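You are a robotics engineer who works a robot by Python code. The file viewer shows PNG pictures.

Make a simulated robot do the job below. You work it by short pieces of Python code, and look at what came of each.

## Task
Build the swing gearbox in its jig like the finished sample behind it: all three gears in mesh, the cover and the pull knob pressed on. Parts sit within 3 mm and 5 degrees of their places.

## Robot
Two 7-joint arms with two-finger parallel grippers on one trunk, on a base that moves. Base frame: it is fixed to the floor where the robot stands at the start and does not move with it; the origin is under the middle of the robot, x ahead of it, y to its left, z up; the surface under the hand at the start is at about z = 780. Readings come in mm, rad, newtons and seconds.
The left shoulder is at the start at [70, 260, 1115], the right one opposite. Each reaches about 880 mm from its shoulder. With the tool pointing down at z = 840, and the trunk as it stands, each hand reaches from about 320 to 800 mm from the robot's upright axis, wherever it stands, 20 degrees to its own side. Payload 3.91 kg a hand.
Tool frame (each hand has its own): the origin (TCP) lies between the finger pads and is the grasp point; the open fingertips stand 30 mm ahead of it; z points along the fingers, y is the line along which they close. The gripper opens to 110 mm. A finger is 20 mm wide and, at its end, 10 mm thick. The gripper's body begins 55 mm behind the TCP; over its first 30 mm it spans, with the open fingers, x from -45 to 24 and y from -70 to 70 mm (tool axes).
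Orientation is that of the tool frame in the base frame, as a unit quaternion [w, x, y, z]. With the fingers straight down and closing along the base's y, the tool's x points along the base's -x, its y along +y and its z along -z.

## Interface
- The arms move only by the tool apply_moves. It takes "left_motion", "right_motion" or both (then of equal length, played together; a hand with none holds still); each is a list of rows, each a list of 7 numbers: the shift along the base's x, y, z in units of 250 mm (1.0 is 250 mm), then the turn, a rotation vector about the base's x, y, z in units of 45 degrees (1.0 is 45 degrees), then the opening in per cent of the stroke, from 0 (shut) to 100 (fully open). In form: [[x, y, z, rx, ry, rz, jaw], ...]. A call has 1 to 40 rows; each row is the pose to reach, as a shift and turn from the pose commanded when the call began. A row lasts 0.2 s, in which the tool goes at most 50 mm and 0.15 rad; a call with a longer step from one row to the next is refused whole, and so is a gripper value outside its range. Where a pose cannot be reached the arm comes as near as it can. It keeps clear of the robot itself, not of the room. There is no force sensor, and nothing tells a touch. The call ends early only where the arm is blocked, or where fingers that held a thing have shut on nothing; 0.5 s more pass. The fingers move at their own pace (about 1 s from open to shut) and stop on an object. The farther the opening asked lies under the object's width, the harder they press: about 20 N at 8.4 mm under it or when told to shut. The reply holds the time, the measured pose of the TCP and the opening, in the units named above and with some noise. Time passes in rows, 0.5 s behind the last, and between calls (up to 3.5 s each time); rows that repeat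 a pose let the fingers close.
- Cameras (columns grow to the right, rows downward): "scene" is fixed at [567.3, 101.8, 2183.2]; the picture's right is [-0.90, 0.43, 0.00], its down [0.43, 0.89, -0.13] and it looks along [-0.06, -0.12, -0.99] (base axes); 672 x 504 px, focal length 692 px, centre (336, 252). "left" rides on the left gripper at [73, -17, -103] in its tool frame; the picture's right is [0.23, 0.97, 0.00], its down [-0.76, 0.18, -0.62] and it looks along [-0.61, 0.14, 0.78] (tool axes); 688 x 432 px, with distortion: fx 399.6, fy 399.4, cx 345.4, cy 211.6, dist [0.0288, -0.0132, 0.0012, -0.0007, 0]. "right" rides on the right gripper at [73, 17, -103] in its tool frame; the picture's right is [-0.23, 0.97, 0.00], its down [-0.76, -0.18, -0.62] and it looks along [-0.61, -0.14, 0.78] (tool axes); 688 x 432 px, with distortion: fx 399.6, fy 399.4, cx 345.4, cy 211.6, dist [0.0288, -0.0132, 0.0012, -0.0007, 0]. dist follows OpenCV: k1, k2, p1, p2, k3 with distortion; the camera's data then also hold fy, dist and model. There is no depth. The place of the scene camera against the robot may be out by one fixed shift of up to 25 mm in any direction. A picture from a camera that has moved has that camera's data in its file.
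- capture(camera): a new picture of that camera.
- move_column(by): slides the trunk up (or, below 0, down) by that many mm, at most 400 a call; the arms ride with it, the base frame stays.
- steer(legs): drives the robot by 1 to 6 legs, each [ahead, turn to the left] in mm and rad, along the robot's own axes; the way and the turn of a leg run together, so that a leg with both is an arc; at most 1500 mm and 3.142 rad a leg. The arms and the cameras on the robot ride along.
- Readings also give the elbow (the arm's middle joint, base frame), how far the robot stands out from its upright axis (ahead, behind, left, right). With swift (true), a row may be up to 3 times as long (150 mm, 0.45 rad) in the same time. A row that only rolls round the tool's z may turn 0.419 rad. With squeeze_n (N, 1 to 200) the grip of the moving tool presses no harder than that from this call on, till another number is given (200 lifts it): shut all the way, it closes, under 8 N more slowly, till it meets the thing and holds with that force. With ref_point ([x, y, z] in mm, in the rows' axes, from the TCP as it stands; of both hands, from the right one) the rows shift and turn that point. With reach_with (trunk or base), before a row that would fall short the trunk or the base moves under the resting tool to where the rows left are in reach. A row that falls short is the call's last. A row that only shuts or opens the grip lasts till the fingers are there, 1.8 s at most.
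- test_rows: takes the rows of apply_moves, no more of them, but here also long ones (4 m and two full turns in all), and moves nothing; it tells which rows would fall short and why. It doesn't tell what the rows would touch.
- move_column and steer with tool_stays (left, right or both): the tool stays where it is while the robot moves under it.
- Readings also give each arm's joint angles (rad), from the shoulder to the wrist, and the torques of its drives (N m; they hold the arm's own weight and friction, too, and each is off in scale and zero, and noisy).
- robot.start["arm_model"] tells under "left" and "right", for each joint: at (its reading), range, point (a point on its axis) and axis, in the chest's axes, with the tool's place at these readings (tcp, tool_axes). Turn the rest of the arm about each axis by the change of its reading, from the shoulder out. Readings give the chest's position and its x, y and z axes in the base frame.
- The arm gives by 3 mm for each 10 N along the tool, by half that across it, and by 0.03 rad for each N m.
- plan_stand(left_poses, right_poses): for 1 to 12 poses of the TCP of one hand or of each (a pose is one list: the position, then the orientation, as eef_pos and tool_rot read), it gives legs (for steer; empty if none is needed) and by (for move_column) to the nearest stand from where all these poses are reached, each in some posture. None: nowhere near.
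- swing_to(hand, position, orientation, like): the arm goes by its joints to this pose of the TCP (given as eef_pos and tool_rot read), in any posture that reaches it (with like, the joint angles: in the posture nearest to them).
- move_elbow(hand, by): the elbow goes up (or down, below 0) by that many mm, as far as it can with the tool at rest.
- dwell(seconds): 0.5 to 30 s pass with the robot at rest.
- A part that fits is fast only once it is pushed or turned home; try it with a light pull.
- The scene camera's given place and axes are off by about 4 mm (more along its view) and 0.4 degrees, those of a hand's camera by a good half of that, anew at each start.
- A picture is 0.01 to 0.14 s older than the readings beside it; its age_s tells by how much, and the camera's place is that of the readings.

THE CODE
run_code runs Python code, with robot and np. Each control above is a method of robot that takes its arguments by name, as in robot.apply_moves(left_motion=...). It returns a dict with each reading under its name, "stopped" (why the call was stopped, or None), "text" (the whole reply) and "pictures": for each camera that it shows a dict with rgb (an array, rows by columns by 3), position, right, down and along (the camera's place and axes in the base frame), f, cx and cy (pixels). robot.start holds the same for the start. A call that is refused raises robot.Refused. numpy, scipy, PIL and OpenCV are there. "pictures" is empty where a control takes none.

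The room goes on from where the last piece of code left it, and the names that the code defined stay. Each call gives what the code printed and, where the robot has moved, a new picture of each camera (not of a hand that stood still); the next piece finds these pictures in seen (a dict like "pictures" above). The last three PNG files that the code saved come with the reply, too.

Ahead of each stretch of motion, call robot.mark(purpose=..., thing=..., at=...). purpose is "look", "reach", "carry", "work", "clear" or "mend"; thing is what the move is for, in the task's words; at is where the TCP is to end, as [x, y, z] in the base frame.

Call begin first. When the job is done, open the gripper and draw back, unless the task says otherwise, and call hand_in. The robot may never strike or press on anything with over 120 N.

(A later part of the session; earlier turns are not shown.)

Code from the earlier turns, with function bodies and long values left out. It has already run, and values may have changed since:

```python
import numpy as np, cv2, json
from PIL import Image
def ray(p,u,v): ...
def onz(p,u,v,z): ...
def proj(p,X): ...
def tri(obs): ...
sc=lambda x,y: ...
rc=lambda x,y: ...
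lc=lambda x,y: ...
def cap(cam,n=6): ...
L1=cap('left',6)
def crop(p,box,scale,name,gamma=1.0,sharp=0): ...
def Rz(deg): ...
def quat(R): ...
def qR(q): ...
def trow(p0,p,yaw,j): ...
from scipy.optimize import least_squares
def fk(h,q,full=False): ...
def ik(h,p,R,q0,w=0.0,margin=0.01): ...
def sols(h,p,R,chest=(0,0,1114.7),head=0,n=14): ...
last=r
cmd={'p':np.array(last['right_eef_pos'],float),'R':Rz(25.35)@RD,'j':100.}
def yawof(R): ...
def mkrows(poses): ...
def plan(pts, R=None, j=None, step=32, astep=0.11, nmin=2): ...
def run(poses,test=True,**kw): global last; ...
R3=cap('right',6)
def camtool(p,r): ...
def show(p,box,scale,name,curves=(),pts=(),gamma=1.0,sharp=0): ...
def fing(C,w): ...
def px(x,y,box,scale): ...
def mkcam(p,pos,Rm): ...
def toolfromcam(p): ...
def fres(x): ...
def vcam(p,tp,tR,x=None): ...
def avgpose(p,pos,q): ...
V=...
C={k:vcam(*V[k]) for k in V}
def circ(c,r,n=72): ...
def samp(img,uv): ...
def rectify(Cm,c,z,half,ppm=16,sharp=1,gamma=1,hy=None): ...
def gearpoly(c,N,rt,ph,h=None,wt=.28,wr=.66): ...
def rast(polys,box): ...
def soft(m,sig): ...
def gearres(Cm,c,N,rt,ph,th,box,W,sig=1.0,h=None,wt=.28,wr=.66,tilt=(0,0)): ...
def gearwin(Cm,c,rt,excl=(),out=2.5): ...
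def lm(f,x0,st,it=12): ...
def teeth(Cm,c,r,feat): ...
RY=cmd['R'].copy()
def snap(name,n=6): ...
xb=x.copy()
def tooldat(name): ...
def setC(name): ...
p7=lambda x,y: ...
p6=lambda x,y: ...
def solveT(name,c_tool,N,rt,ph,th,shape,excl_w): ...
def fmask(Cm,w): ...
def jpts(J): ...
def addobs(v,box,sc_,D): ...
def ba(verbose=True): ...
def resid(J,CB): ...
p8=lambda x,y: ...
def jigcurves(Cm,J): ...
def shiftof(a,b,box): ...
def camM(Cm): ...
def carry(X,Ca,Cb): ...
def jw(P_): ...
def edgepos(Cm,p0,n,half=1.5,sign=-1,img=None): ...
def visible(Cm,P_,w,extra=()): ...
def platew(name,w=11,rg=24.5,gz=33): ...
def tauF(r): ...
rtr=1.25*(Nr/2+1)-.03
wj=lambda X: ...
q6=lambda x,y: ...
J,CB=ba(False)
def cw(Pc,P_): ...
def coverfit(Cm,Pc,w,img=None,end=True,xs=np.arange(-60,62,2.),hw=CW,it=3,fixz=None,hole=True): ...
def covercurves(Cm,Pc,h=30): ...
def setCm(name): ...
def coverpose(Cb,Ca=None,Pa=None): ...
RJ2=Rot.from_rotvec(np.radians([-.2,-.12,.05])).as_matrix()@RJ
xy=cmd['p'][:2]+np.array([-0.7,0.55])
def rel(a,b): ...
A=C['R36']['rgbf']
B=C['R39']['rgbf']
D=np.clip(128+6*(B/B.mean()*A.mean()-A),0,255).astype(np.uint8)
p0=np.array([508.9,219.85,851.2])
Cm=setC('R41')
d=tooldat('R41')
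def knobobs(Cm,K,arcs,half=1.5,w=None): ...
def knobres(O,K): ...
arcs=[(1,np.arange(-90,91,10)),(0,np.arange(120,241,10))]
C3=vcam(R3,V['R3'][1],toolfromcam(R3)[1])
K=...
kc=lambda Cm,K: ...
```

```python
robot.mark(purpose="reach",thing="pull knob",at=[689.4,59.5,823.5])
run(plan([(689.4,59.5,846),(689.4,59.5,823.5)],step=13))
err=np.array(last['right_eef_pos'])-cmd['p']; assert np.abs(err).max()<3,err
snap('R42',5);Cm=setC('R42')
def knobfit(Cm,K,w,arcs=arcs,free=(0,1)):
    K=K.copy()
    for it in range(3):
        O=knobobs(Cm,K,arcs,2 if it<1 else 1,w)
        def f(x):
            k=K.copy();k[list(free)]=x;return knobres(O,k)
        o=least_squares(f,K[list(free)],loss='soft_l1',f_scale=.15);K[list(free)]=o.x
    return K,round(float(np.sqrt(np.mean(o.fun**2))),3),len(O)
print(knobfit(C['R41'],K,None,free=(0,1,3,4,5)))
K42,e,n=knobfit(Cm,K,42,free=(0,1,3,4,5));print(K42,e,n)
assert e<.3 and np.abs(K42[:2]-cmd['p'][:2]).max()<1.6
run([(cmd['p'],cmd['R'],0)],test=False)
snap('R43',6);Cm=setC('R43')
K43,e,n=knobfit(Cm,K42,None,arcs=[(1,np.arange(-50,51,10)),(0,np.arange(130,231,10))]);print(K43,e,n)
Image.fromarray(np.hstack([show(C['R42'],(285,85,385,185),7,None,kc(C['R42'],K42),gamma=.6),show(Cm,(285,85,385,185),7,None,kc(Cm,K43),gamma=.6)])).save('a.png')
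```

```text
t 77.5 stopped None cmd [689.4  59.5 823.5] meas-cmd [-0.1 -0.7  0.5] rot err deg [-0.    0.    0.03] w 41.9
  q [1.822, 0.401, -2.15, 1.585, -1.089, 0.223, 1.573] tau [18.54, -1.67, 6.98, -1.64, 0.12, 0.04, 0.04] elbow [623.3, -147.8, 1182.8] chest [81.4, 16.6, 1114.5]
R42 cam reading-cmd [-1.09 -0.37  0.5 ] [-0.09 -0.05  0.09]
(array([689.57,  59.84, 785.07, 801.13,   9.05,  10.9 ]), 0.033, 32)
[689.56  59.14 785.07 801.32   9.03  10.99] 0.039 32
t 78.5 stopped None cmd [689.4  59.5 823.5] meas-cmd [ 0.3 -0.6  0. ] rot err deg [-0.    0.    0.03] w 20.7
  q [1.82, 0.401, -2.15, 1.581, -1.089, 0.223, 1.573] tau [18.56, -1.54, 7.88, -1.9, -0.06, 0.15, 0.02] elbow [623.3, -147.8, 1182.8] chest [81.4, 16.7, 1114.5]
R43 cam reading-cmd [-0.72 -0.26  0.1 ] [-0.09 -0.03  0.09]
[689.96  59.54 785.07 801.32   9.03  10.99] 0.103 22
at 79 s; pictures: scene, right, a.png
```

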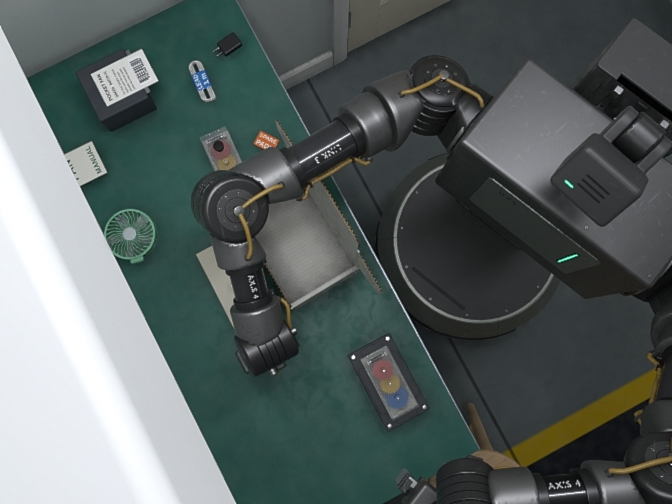

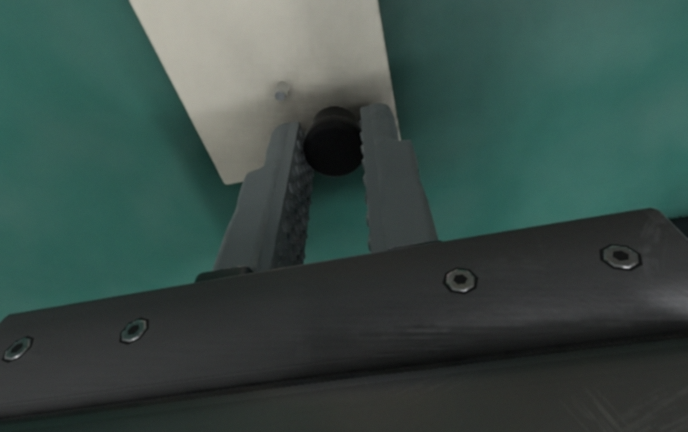

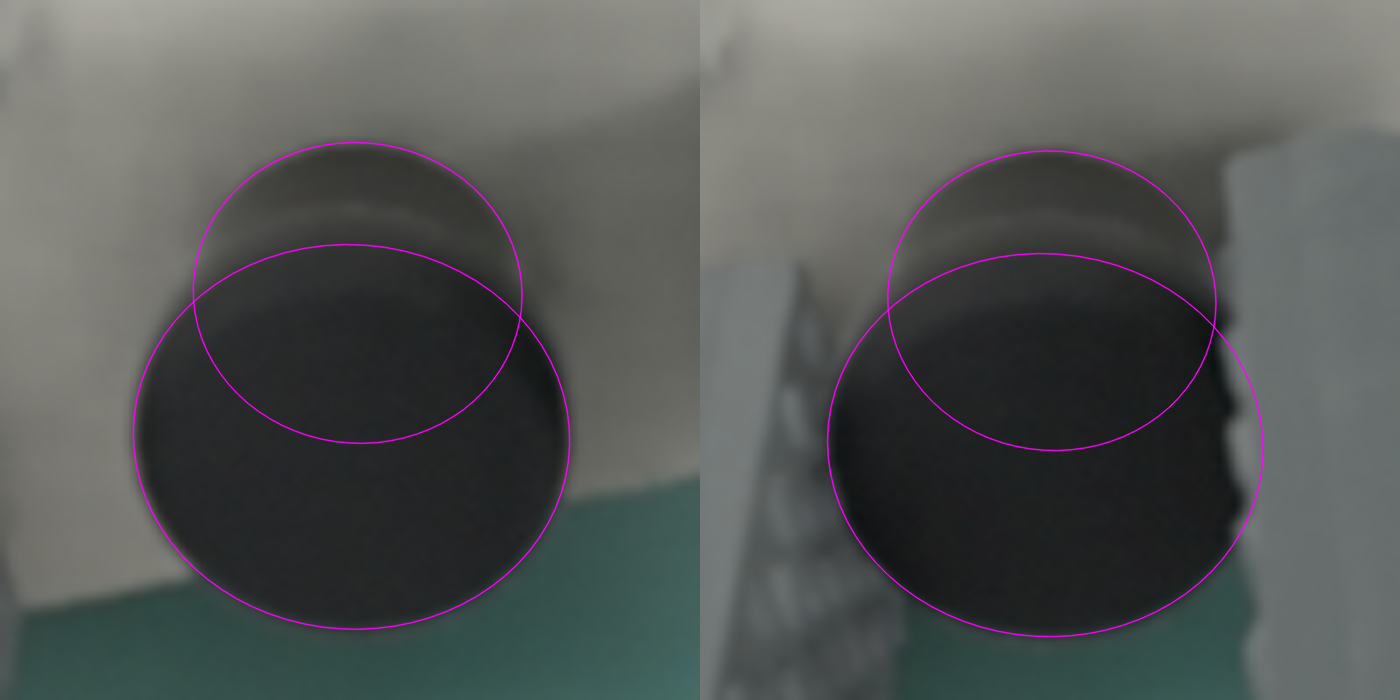

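```python
tg=jpts(J)['rt']-(K43[:3]-cmd['p']);print(tg)
robot.mark(purpose="carry",thing="pull knob",at=[tg[0],tg[1],893])
run(plan([(689.4,59.5,848),(670,85,888),(580,172,906),(522,tg[1],902),(tg[0],tg[1],893.5)],step=34))
snap('R44');Cm=setC('R44')
d=tooldat('R44');print(d[1]-d[0],d[2]-d[0],d[3]-d[0])
show(Cm,(230,0,470,260),5,'a.png',jigcurves(Cm,J)+kc(C['R43'],K43),gamma=.7,sharp=1);
Image.fromarray(np.vstack([crop(C[k],(240,0,420,70),7,None,sharp=1) for k in ['R23','R44']])).save('b.png')
```

```text
[509.93 191.97 889.4 ]
t 81.1 stopped None cmd [509.93 191.97 893.5 ] meas-cmd [-1.13  0.93  2.5 ] rot err deg [-0.    0.    0.03] w 20.7
  q [1.923, 0.051, -1.908, 1.817, -1.182, 0.264, 2.162] tau [16.96, 1.21, 7.92, -2.67, 0.2, 0.07, -0.05] elbow [574.8, -24.5, 1236.7] chest [81.6, 16.8, 1115.0]
R44 cam reading-cmd [-1.33  1.25 -0.36] [ 0.07 -0.2   0.08]
[-1.33  1.25 -0.36] [-1.13  0.93  2.5 ] [ 0.65 -1.4   0.39]
at 81 s; pictures: scene, right, a.png, b.png
```

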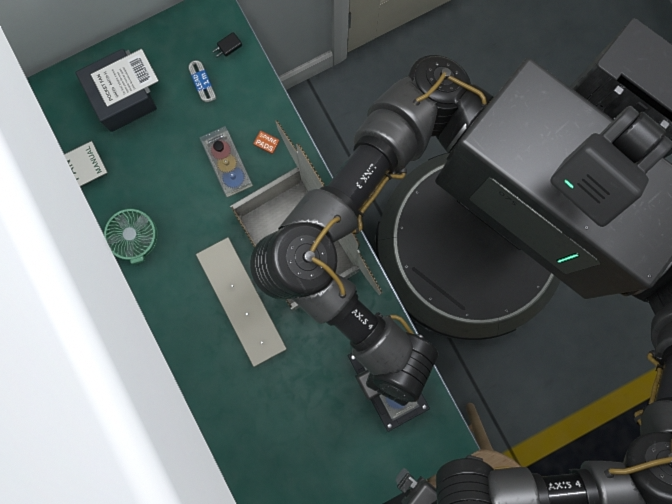

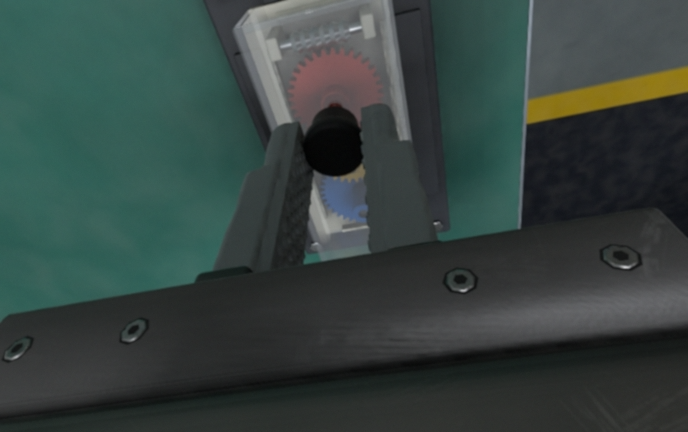

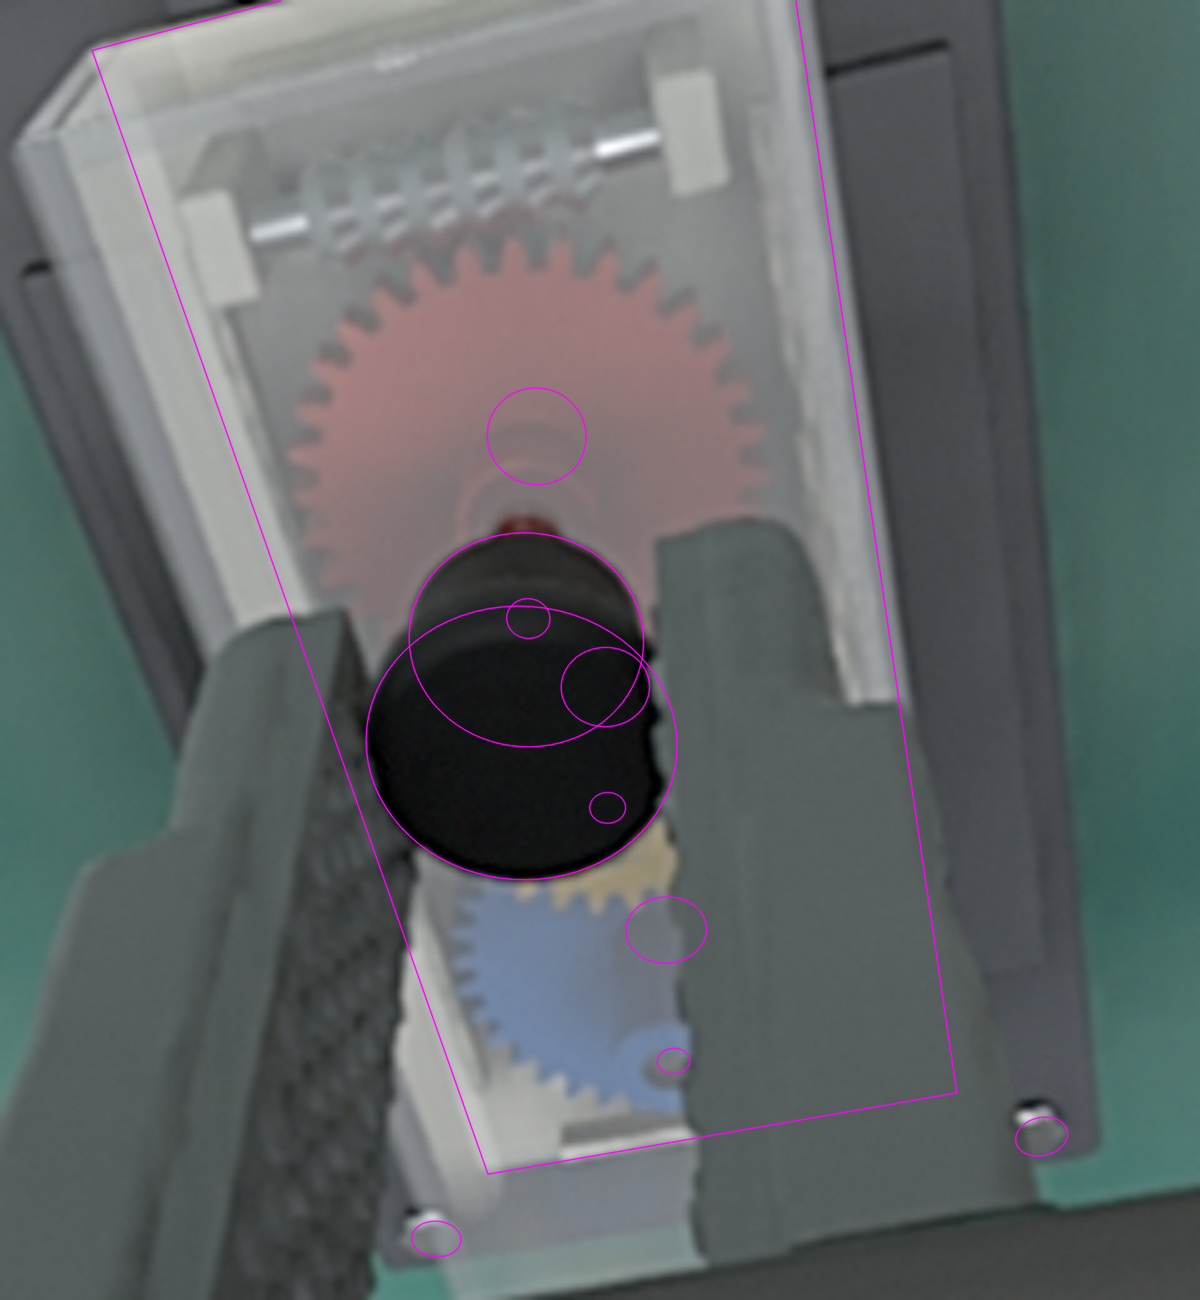

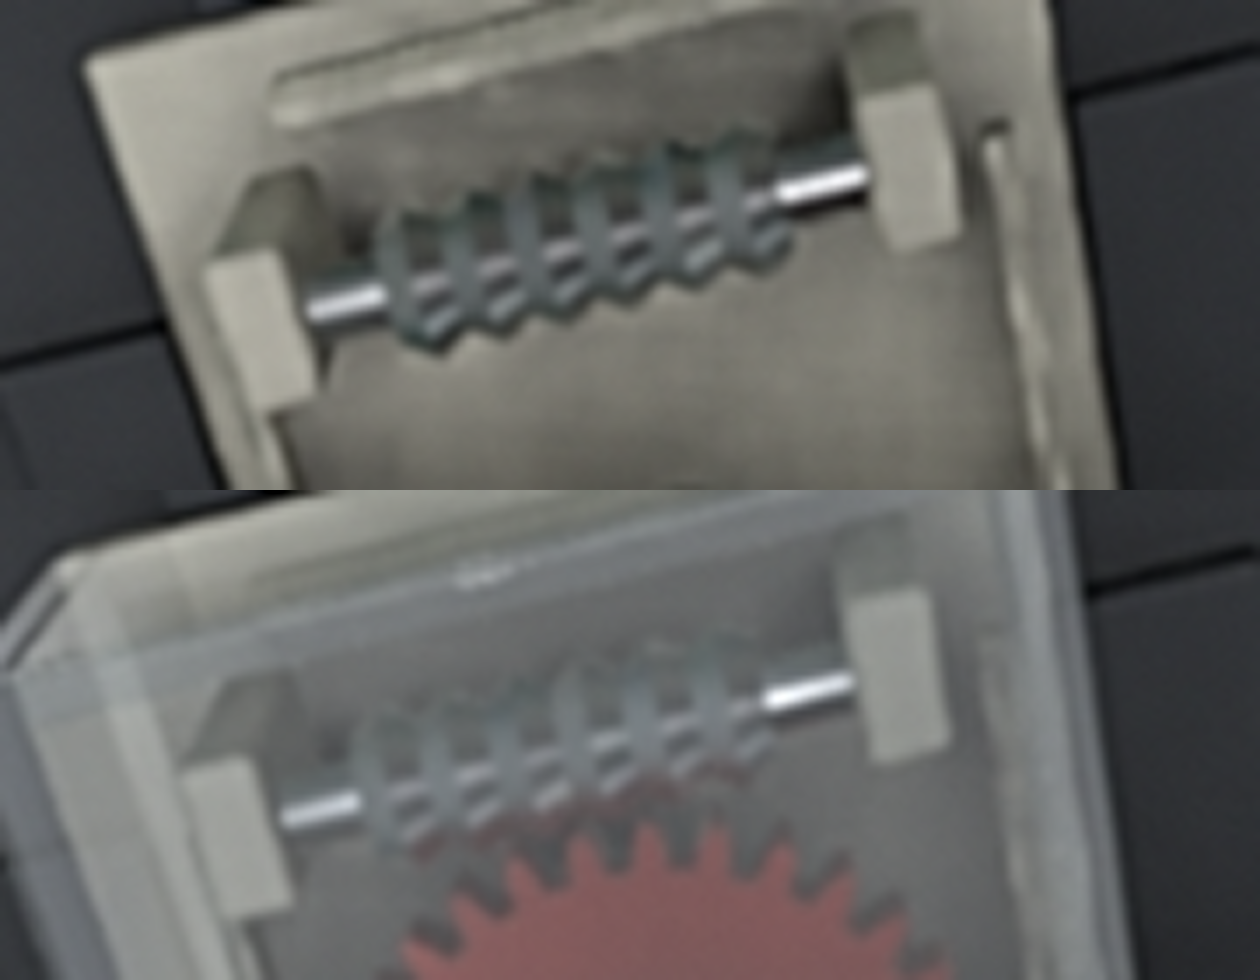

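```python
kb=carry(K43[:3],C['R43'],Cm);print('knob bottom',kb)
pin=jpts(J)['rt']
for bx,z in [((280,36,298,51),827),((348,19,367,33),827),((362,10,378,37),831),((268,34,286,60),831)]:
    A=cv2.cvtColor(C['R23']['rgbf'],cv2.COLOR_RGB2GRAY);B=cv2.cvtColor(Cm['rgbf'],cv2.COLOR_RGB2GRAY)
    sh,e=shiftof('R23','R44',bx);c=np.array([(bx[0]+bx[2])/2,(bx[1]+bx[3])/2])
    dd=onz(Cm,*(c+sh),z)-onz(CB['R23'],*c,z);print(sh,e,dd,'need',pin+dd-kb)
def redfit(k,ph):
    Cm=C[k];c=np.array([510.6,192,824.3]);box,W=gearwin(Cm,c,rtr,fmask(Cm,21 if k=='R44' else 85)+([proj(Cm,circ(kb+[0,0,dz],12.5)) for dz in (0,8,16)] if k=='R44' else []),out=1.2)
    return min([lm(lambda x:gearres(Cm,(x[0],x[1],824.3),32,rtr,x[2],4.5,box,W,*xb[5:9]),[c[0],c[1],p_],[.1,.1,.004]) for p_ in (0,.065,.13)],key=lambda t:t[1])
r44=redfit('R44',.06);r40=redfit('R40',.06);t40=onz(C['R40'],*px(609,377,(200,0),5),851)
print(r44,r40,t40,'need by gear',r44[0][:2]+t40[:2]-r40[0][:2]-kb[:2], r44[0][:2]-kb[:2])
h44=onz(Cm,*px(527,514,(230,0),5),838.3);h40=onz(C['R40'],*px(616,276,(200,0),5),838.3);print('need by hole',h44-h40+t40-kb)
```

```text
knob bottom [510.57 192.08 855.07]
[-3.93  2.52] 0.27 [ 0.78 -0.14  0.  ] need [ 0.71 -0.21 -4.1 ]
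[-1.69  2.3 ] 0.3 [ 0.5  -0.16  0.  ] need [ 0.42 -0.23 -4.1 ]
[-1.98  2.13] 0.31 [ 0.69 -0.25  0.  ] need [ 0.61 -0.32 -4.1 ]
[-4.04  2.51] 0.49 [ 0.67 -0.13  0.  ] need [ 0.6 -0.2 -4.1]
(array([510.98, 192.39,   0.06]), 2.159113817203194) (array([510.85, 192.46,   0.06]), 3.2045808426164304) [510.56 192.19 851.  ] need by gear [0.12 0.04] [0.41 0.31]
need by hole [ 0.22 -0.1  -4.07]
at 81 s; pictures: none, as the robot has not moved
```

```python
kxy=cmd['p'][:2]+[.4,-.1]
robot.mark(purpose="carry",thing="pull knob",at=[kxy[0],kxy[1],878])
run([((kxy[0],kxy[1],z),RY,0) for z in (892.5,890.5,887.5,884.5)])
snap('R45',4);Cm=setC('R45')
def state(k):
    d=tooldat(k);print('dev',d[1]-d[0],d[2]-d[0],d[3]-d[0],'mean z',round((d[1][2]+d[2][2]+d[3][2])/3,2))
    Cx=dict(C['R43']);Cx['rgbf']=C[k]['rgbf']
    print('knob in hand',knobfit(Cx,K43,None,arcs=[(1,np.arange(-50,41,10))])[0][:2]-K43[:2],knobfit(Cx,K43,None,arcs=[(0,np.arange(120,241,10))])[0][:2]-K43[:2])
state('R45')
show(Cm,(230,0,470,260),5,'a.png',jigcurves(Cm,J)+kc(C['R43'],K43),gamma=.7,sharp=1);
```

```text
t 82.3 stopped None cmd [510.33 191.87 884.5 ] meas-cmd [-0.53  0.53  2.2 ] rot err deg [ 0.08 -0.08  0.03] w 20.7
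  q [1.906, 0.049, -1.915, 1.81, -1.176, 0.248, 2.155] tau [14.76, 0.53, 6.71, -1.86, 0.25, -0.05, 0.11] elbow [578.2, -24.2, 1227.9] chest [80.9, 16.5, 1115.1]
R45 cam reading-cmd [-0.85  1.48  2.96] [ 0.08 -0.23  0.13]
dev [-0.85  1.48  2.96] [-0.53  0.53  2.2 ] [ 0.36 -0.31  1.85] mean z 886.84
knob in hand [0.02 0.23] [ 0.04 -0.03]
at 82 s; pictures: scene, right, a.png
```

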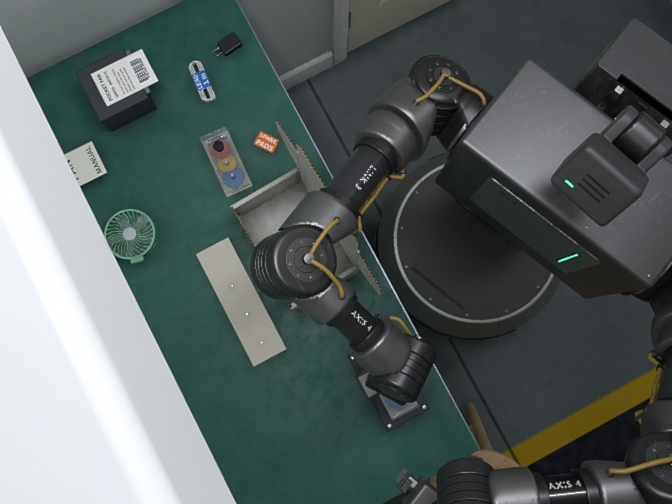

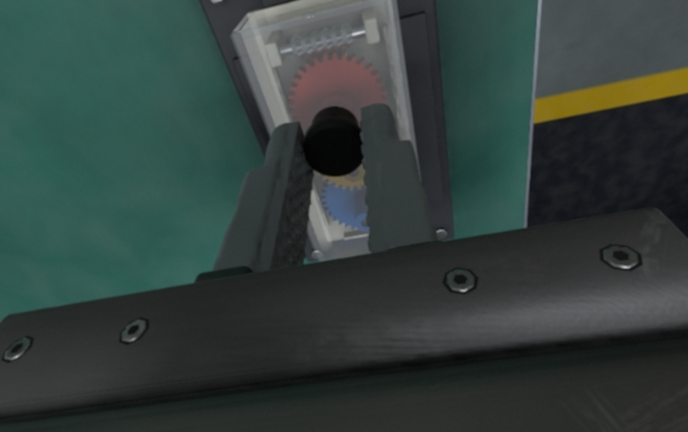

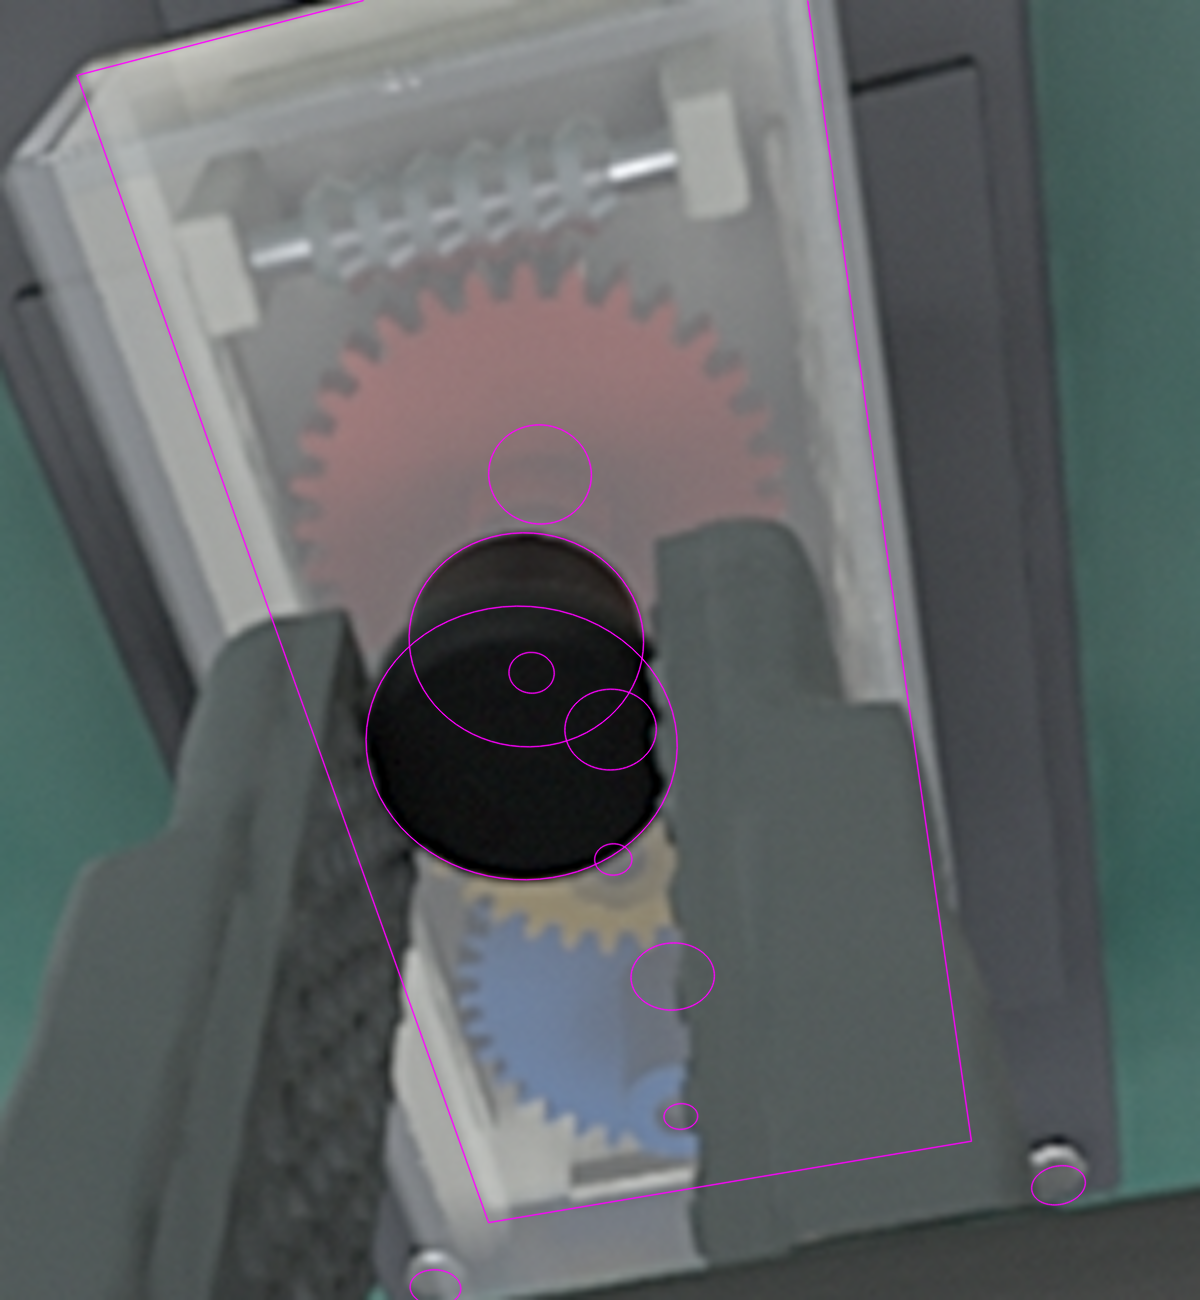

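```python
C1=C['R1'];q1=lambda x,y:px(x,y,(200,15),7)
for zt in (805,808,811):
    yt=onz(C1,*q1(660,474),zt);bt=onz(C1,*q1(890,425),zt)
    u=(yt-bt)/np.linalg.norm(yt-bt);rp=yt+u*29.4
    g=cv2.cvtColor(C1['rgbf'],cv2.COLOR_RGB2GRAY)
    Ks=np.array([rp[0],rp[1],zt+7,zt+23.3,9.03,10.99])
    for it in range(3):
        O=knobobs(C1,Ks,arcs,3)
        o=least_squares(lambda x:knobres(O,np.array([Ks[0],x[0],x[1],x[1]+16.25,9.03+x[2],10.99+x[2]])),[Ks[1],Ks[2],0],loss='soft_l1',f_scale=.3)
        Ks[1:4]=o.x[0],o.x[1],o.x[1]+16.25
    print(zt,np.linalg.norm(yt-bt),rp,o.x,'knob bottom above short pin tips',o.x[1]-zt,np.sqrt(np.mean(o.fun**2)))
show(C1,(200,15,380,135),7,'a.png',kc(C1,Ks),sharp=1.5);
r45=min([lm(lambda x:gearres(Cm,(x[0],x[1],x[3]),32,rtr,x[2],4.5,*gearwin(Cm,np.array([510.6,192,822.3]),rtr,fmask(Cm,21)+[proj(C['R43'],circ(K43[:3]+[0,0,dz],12.5)) for dz in (0,8,16)],out=1.2),*xb[5:9]),[510.6,192,.06,822.2],[.1,.1,.004,.3])],key=lambda t:t[1]);print(r45,carry(K43[:3],C['R43'],Cm))
```

```text
805 31.815772363305967 [ 612.97 -359.53  805.  ] [-359.57  811.6    -0.32] knob bottom above short pin tips 6.600716652959136 0.09901525281679485
808 31.55814113746107 [ 611.95 -358.89  808.  ] [-358.7   814.47   -0.42] knob bottom above short pin tips 6.465660747336983 0.10057513950742615
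811 31.300509911616118 [ 610.92 -358.26  811.  ] [-357.82  817.33   -0.52] knob bottom above short pin tips 6.331511704562786 0.10462626676197981
(array([510.46, 192.51,   0.06, 822.21]), 2.265734025447688) [511.   192.   846.07]
at 82 s; pictures: a.png
```

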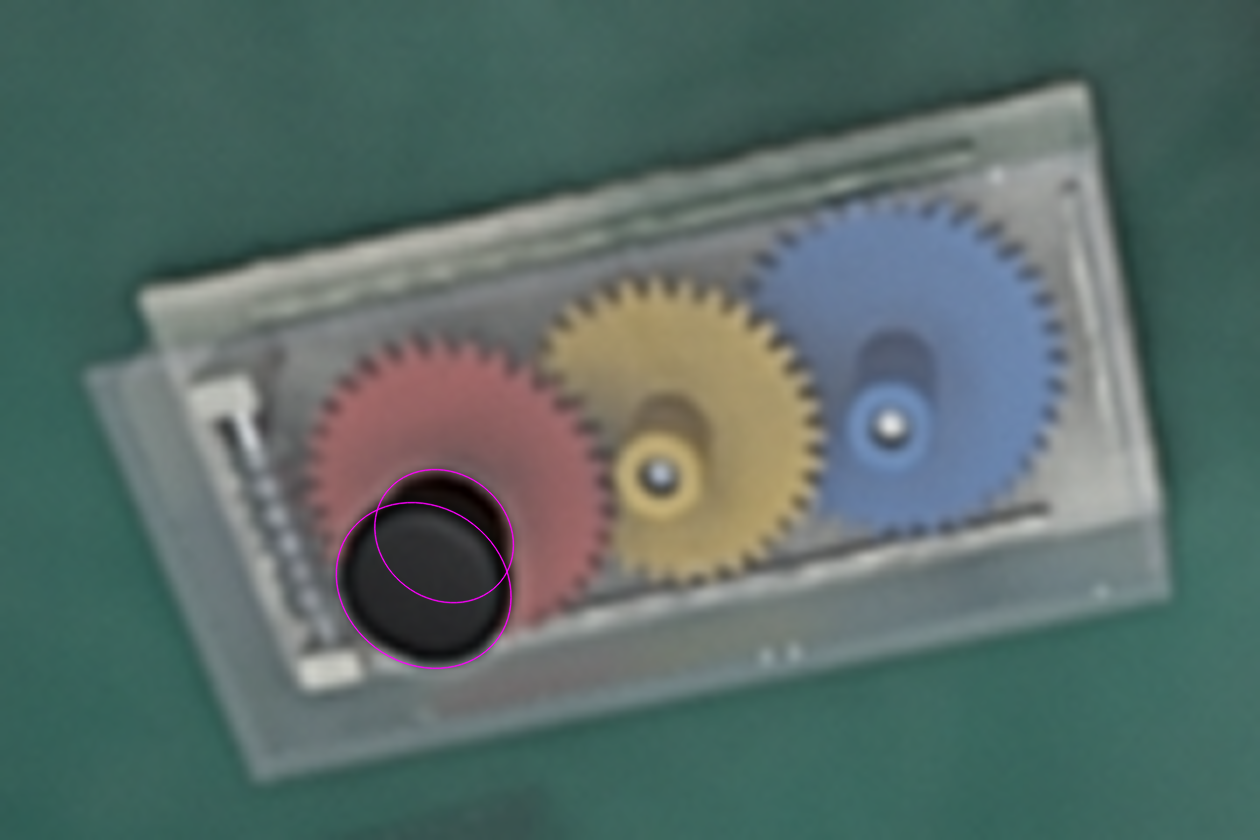

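```python
kxy=kxy+[-.45,.1]
robot.mark(purpose="work",thing="pull knob",at=[kxy[0],kxy[1],878])
run([((kxy[0],kxy[1],z),RY,0) for z in (884,882.5,880.5,878.5)])
snap('R46',4);Cm=setC('R46');state('R46')
def gap(k):
    Cm=C[k];d=tooldat(k);dz=(d[1][2]+d[2][2]+d[3][2])/3-d[0][2];c=np.array([510.6,192.3,824.3-dz])
    bw=gearwin(Cm,c,rtr,fmask(Cm,21)+[proj(C['R43'],circ(K43[:3]+[0,0,z_],12.5)) for z_ in (0,8,16)],out=1.2)
    x,e=lm(lambda x:gearres(Cm,x[:3],32,rtr,x[3],4.5,*bw,*xb[5:9]),[*c,.06],[.1,.1,.3,.004]);kb=carry(K43[:3],C['R43'],Cm)
    print('gear',x,round(e,2),'knob bottom - gear',kb-x[:3],'=> z',round(824.3+kb[2]-x[2],2))
gap('R46')
show(Cm,(230,0,470,260),5,'a.png',kc(C['R43'],K43),gamma=.7,sharp=1);
```

```text
t 83.4 stopped None cmd [509.88 191.97 878.5 ] meas-cmd [0.02 0.53 1.4 ] rot err deg [ 0.33 -0.16  0.19] w 20.7
  q [1.892, 0.045, -1.92, 1.81, -1.171, 0.23, 2.159] tau [16.03, 1.31, 7.19, -1.05, -0.25, 0.36, 0.04] elbow [576.5, -20.2, 1223.3] chest [81.2, 16.8, 1115.0]
R46 cam reading-cmd [-1.07  2.94  0.86] [ 0.24 -0.2   0.07]
dev [-1.07  2.94  0.86] [0.02 0.53 1.4 ] [-0.21  0.85  0.61] mean z 879.46
knob in hand [0.01 0.24] [ 0.05 -0.02]
gear [510.71 191.6  823.24   0.06] 1.77 knob bottom - gear [-0.16  0.63 16.83] => z 841.13
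at 83 s; pictures: scene, right, a.png
```

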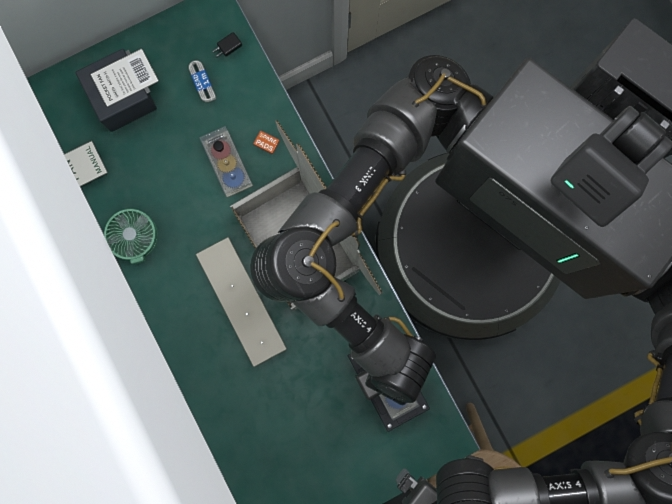

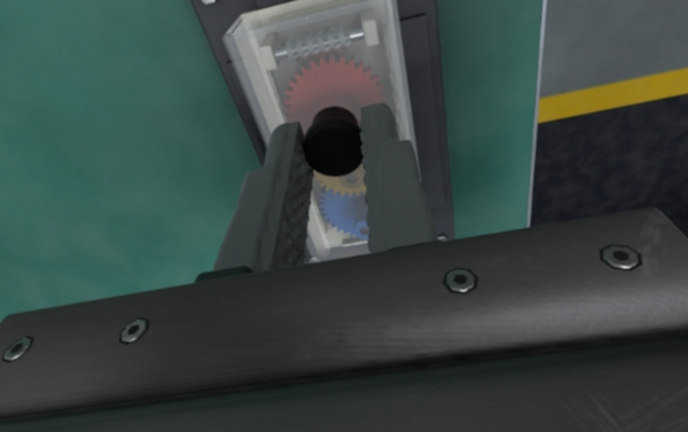

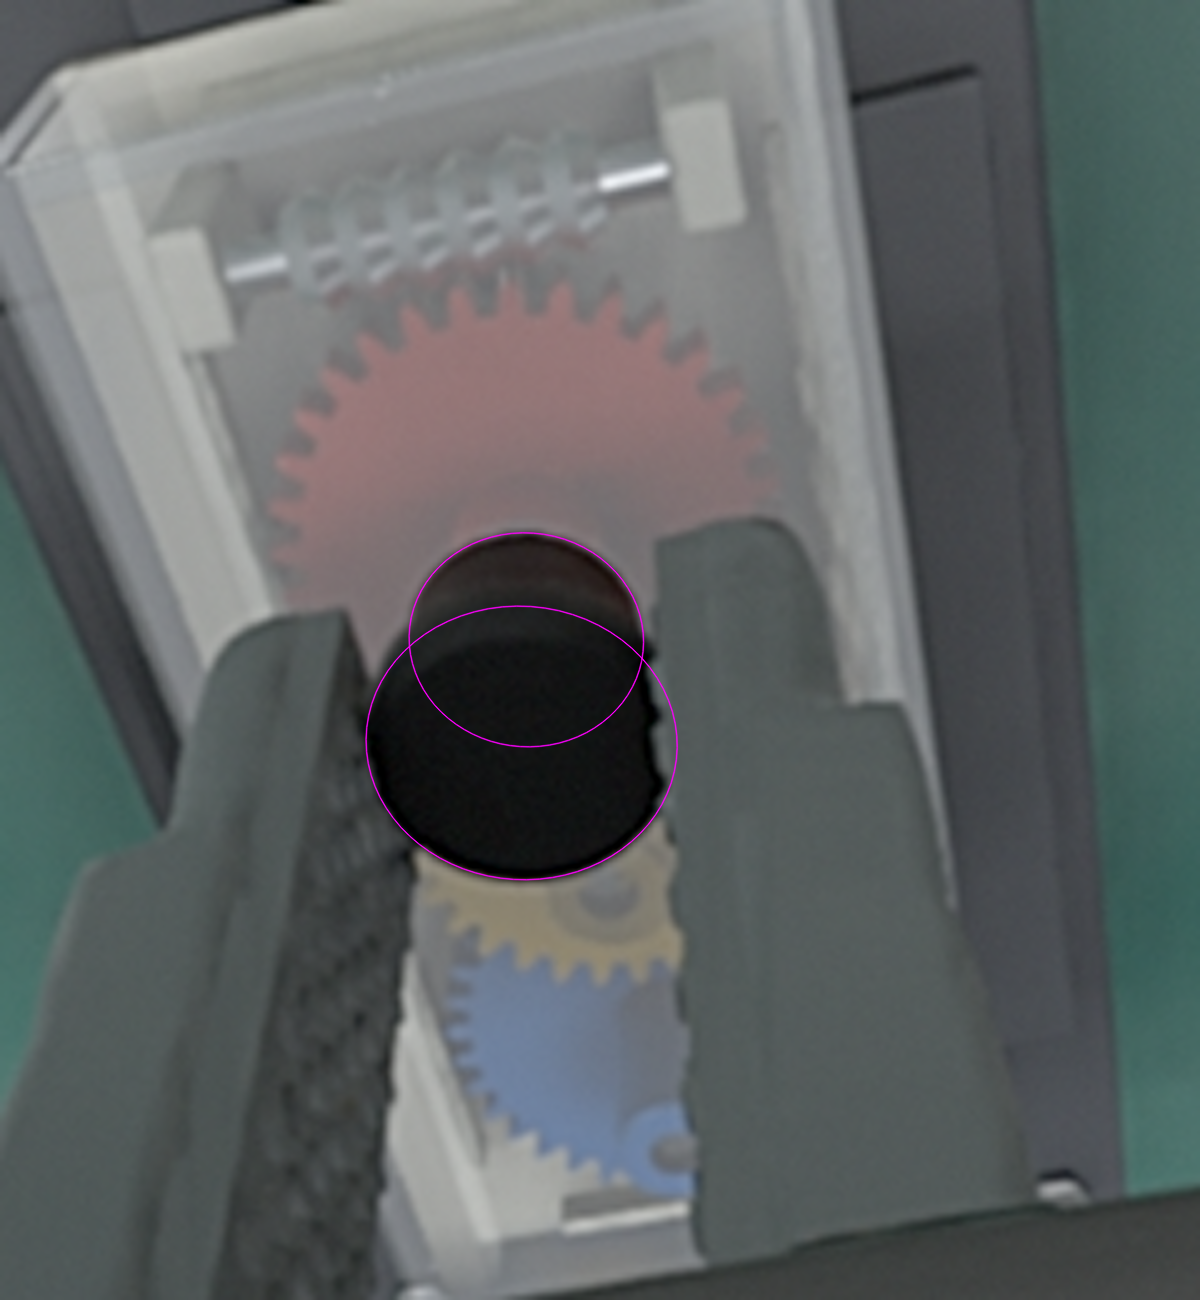

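```python
run([((kxy[0],kxy[1],z),RY,0) for z in (876.5,874,871.5,869.5)])
snap('R47',4);Cm=setC('R47');state('R47');gap('R47')
show(Cm,(230,0,470,260),5,'a.png',kc(C['R43'],K43),gamma=.7,sharp=1);
```

```text
t 84.6 stopped None cmd [509.88 191.97 869.5 ] meas-cmd [0.02 3.13 6.5 ] rot err deg [ 0.24 -0.08  0.19] w 20.7
  q [1.883, 0.045, -1.923, 1.803, -1.169, 0.225, 2.152] tau [12.38, 0.51, 2.92, -0.12, -0.42, 0.12, 0.07] elbow [578.5, -19.9, 1220.0] chest [78.0, 17.8, 1115.5]
R47 cam reading-cmd [0.43 2.21 5.69] [ 0.2  -0.1   0.16]
dev [0.43 2.21 5.69] [0.02 3.13 6.5 ] [-2.22  2.4   6.69] mean z 875.79
knob in hand [-0.    0.24] [ 0.05 -0.  ]
gear [511.02 193.07 816.51   0.05] 3.02 knob bottom - gear [-0.53 -0.88 14.55] => z 838.85
at 85 s; pictures: scene, right, a.png
```

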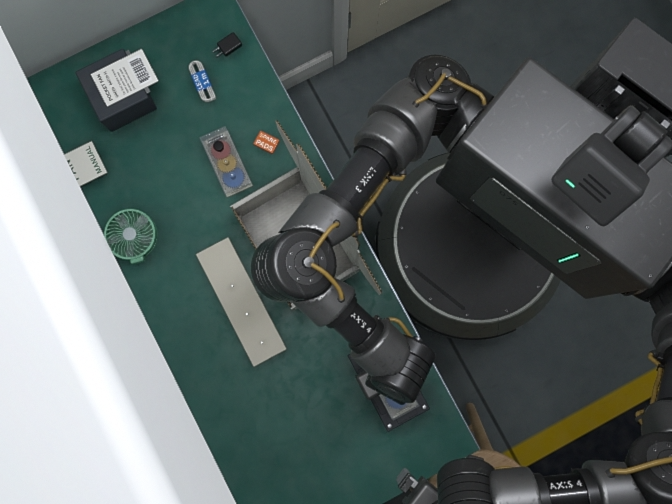

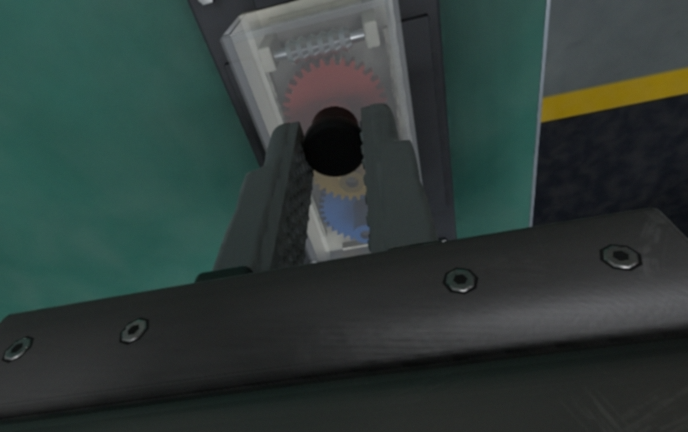

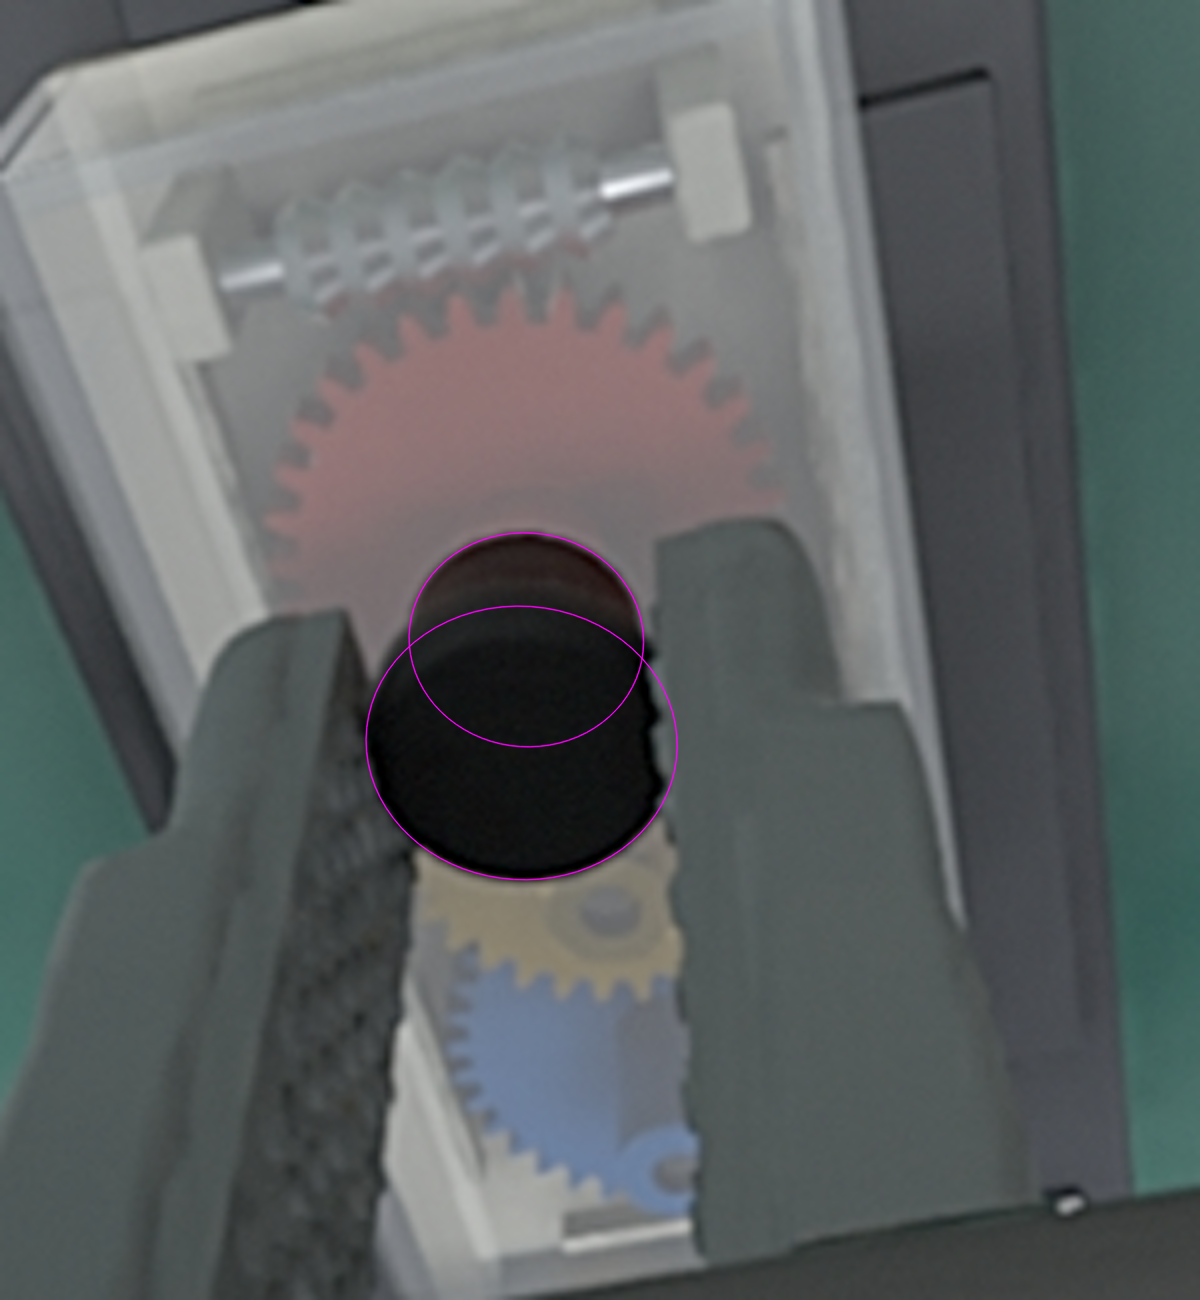

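```python
run([((kxy[0]+.2,kxy[1],z),RY,0) for z in (873,876,877.5,878.2)])
snap('R48',4);Cm=setC('R48');state('R48');gap('R48')
def rel2(a,b):
    print(a,b,'worm',shiftof(a,b,(272,46,290,62)),shiftof(a,b,(348,30,368,44)),'yellow teeth',shiftof(a,b,(322,185,362,205)),'far rib',shiftof(a,b,(340,238,365,252)),'| jig: block',shiftof(a,b,(408,8,434,26)),'screw',shiftof(a,b,(438,235,450,243)),'table edge',shiftof(a,b,(525,90,570,130)))
    A=C[a]['rgbf'];B=C[b]['rgbf']
    D=np.clip(128+6*(B/B.mean()*A.mean()-A),0,255).astype(np.uint8)
    Image.fromarray(cv2.resize(D,None,fx=2,fy=2)).save('a.png')
rel2('R47','R48')
```

```text
t 85.6 stopped None cmd [510.08 191.97 878.2 ] meas-cmd [-0.98  1.33  0.  ] rot err deg [ 0.24 -0.08  0.19] w 20.7
  q [1.887, 0.049, -1.918, 1.81, -1.175, 0.227, 2.155] tau [17.67, 1.7, 7.76, -1.58, -0.38, 0.37, 0.11] elbow [579.1, -22.1, 1226.9] chest [79.3, 18.4, 1114.2]
R48 cam reading-cmd [-0.88  1.41 -0.72] [ 0.28 -0.09  0.07]
dev [-0.88  1.41 -0.72] [-0.98  1.33  0.  ] [-1.43  1.14 -1.3 ] mean z 877.53
knob in hand [-0.02  0.3 ] [0.03 0.2 ]
gear [510.45 191.65 826.33   0.07] 1.9 knob bottom - gear [ 0.23  0.57 13.43] => z 837.73
R47 R48 worm (array([0.45, 1.31]), 0.1) (array([0.36, 1.26]), 0.09) yellow teeth (array([0.11, 2.27]), 0.21) far rib (array([-0.06,  3.46]), 0.33) | jig: block (array([-0.2 ,  1.22]), 0.17) screw (array([-0.79, -1.23]), 0.43) table edge (array([-1.43,  0.5 ]), 0.05)
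at 86 s; pictures: scene, a.png
```

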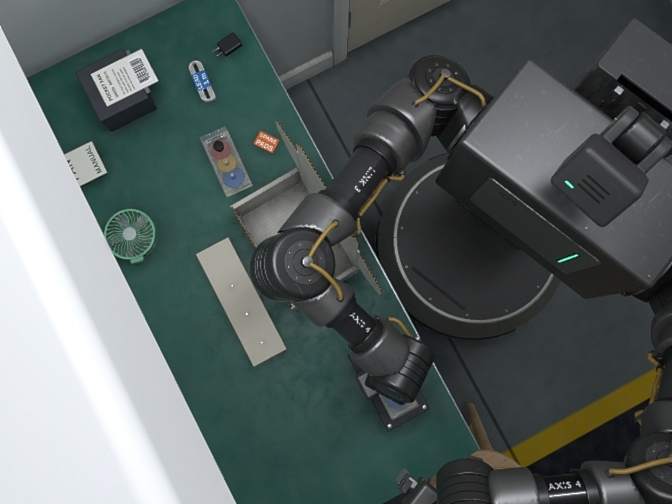

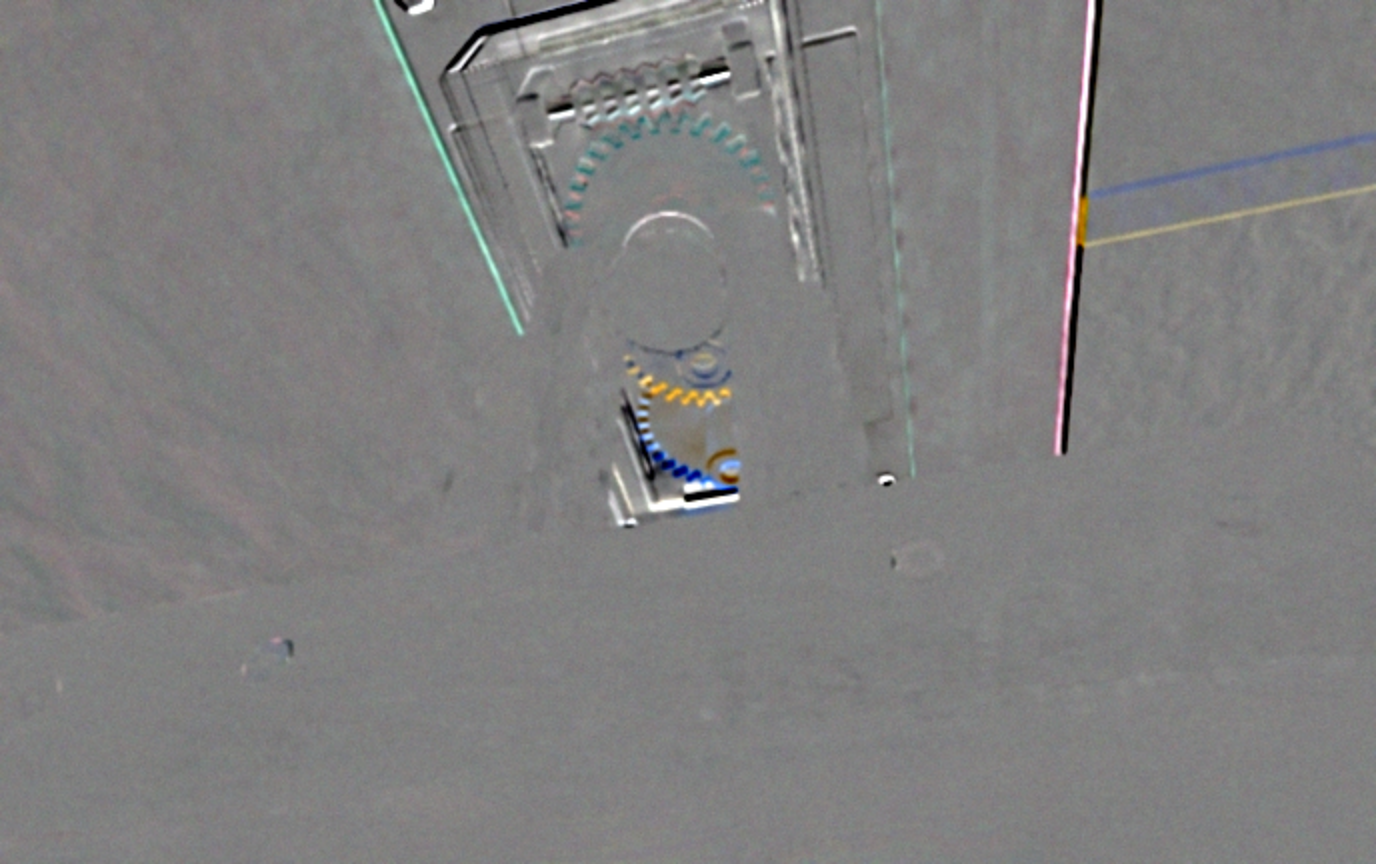

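```python
run([((kxy[0]+.4,kxy[1],z),RY,0) for z in (877.2,875.8,874.3)])
snap('R49',4);Cm=setC('R49');state('R49');gap('R49')
rel2('R47','R49')
crop(Cm,(190,0,470,270),4.5,'b.png',gamma=.7,sharp=1);
```

```text
t 86.4 stopped None cmd [510.28 191.97 874.3 ] meas-cmd [-0.18  0.53  2.4 ] rot err deg [ 0.09 -0.24  0.19] w 20.7
  q [1.883, 0.047, -1.922, 1.805, -1.175, 0.227, 2.152] tau [16.12, 1.3, 6.18, -1.25, -0.29, 0.39, 0.03] elbow [578.3, -23.0, 1222.3] chest [79.1, 18.4, 1114.3]
R49 cam reading-cmd [-0.27  2.16  0.7 ] [ 0.14 -0.06  0.02]
dev [-0.27  2.16  0.7 ] [-0.18  0.53  2.4 ] [-1.19  0.96  0.47] mean z 875.49
knob in hand [-0.   0.3] [0.03 0.21]
gear [510.58 191.27 822.97   0.07] 1.72 knob bottom - gear [ 0.33  0.86 12.9 ] => z 837.2
R47 R49 worm (array([0.4 , 1.09]), 0.11) (array([0.34, 1.1 ]), 0.09) yellow teeth (array([0.18, 1.66]), 0.18) far rib (array([0.15, 2.56]), 0.25) | jig: block (array([1.34, 1.18]), 0.15) screw (array([-0.,  1.]), 1.2) table edge (array([0.49, 1.22]), 0.05)
at 86 s; pictures: scene, a.png, b.png
```

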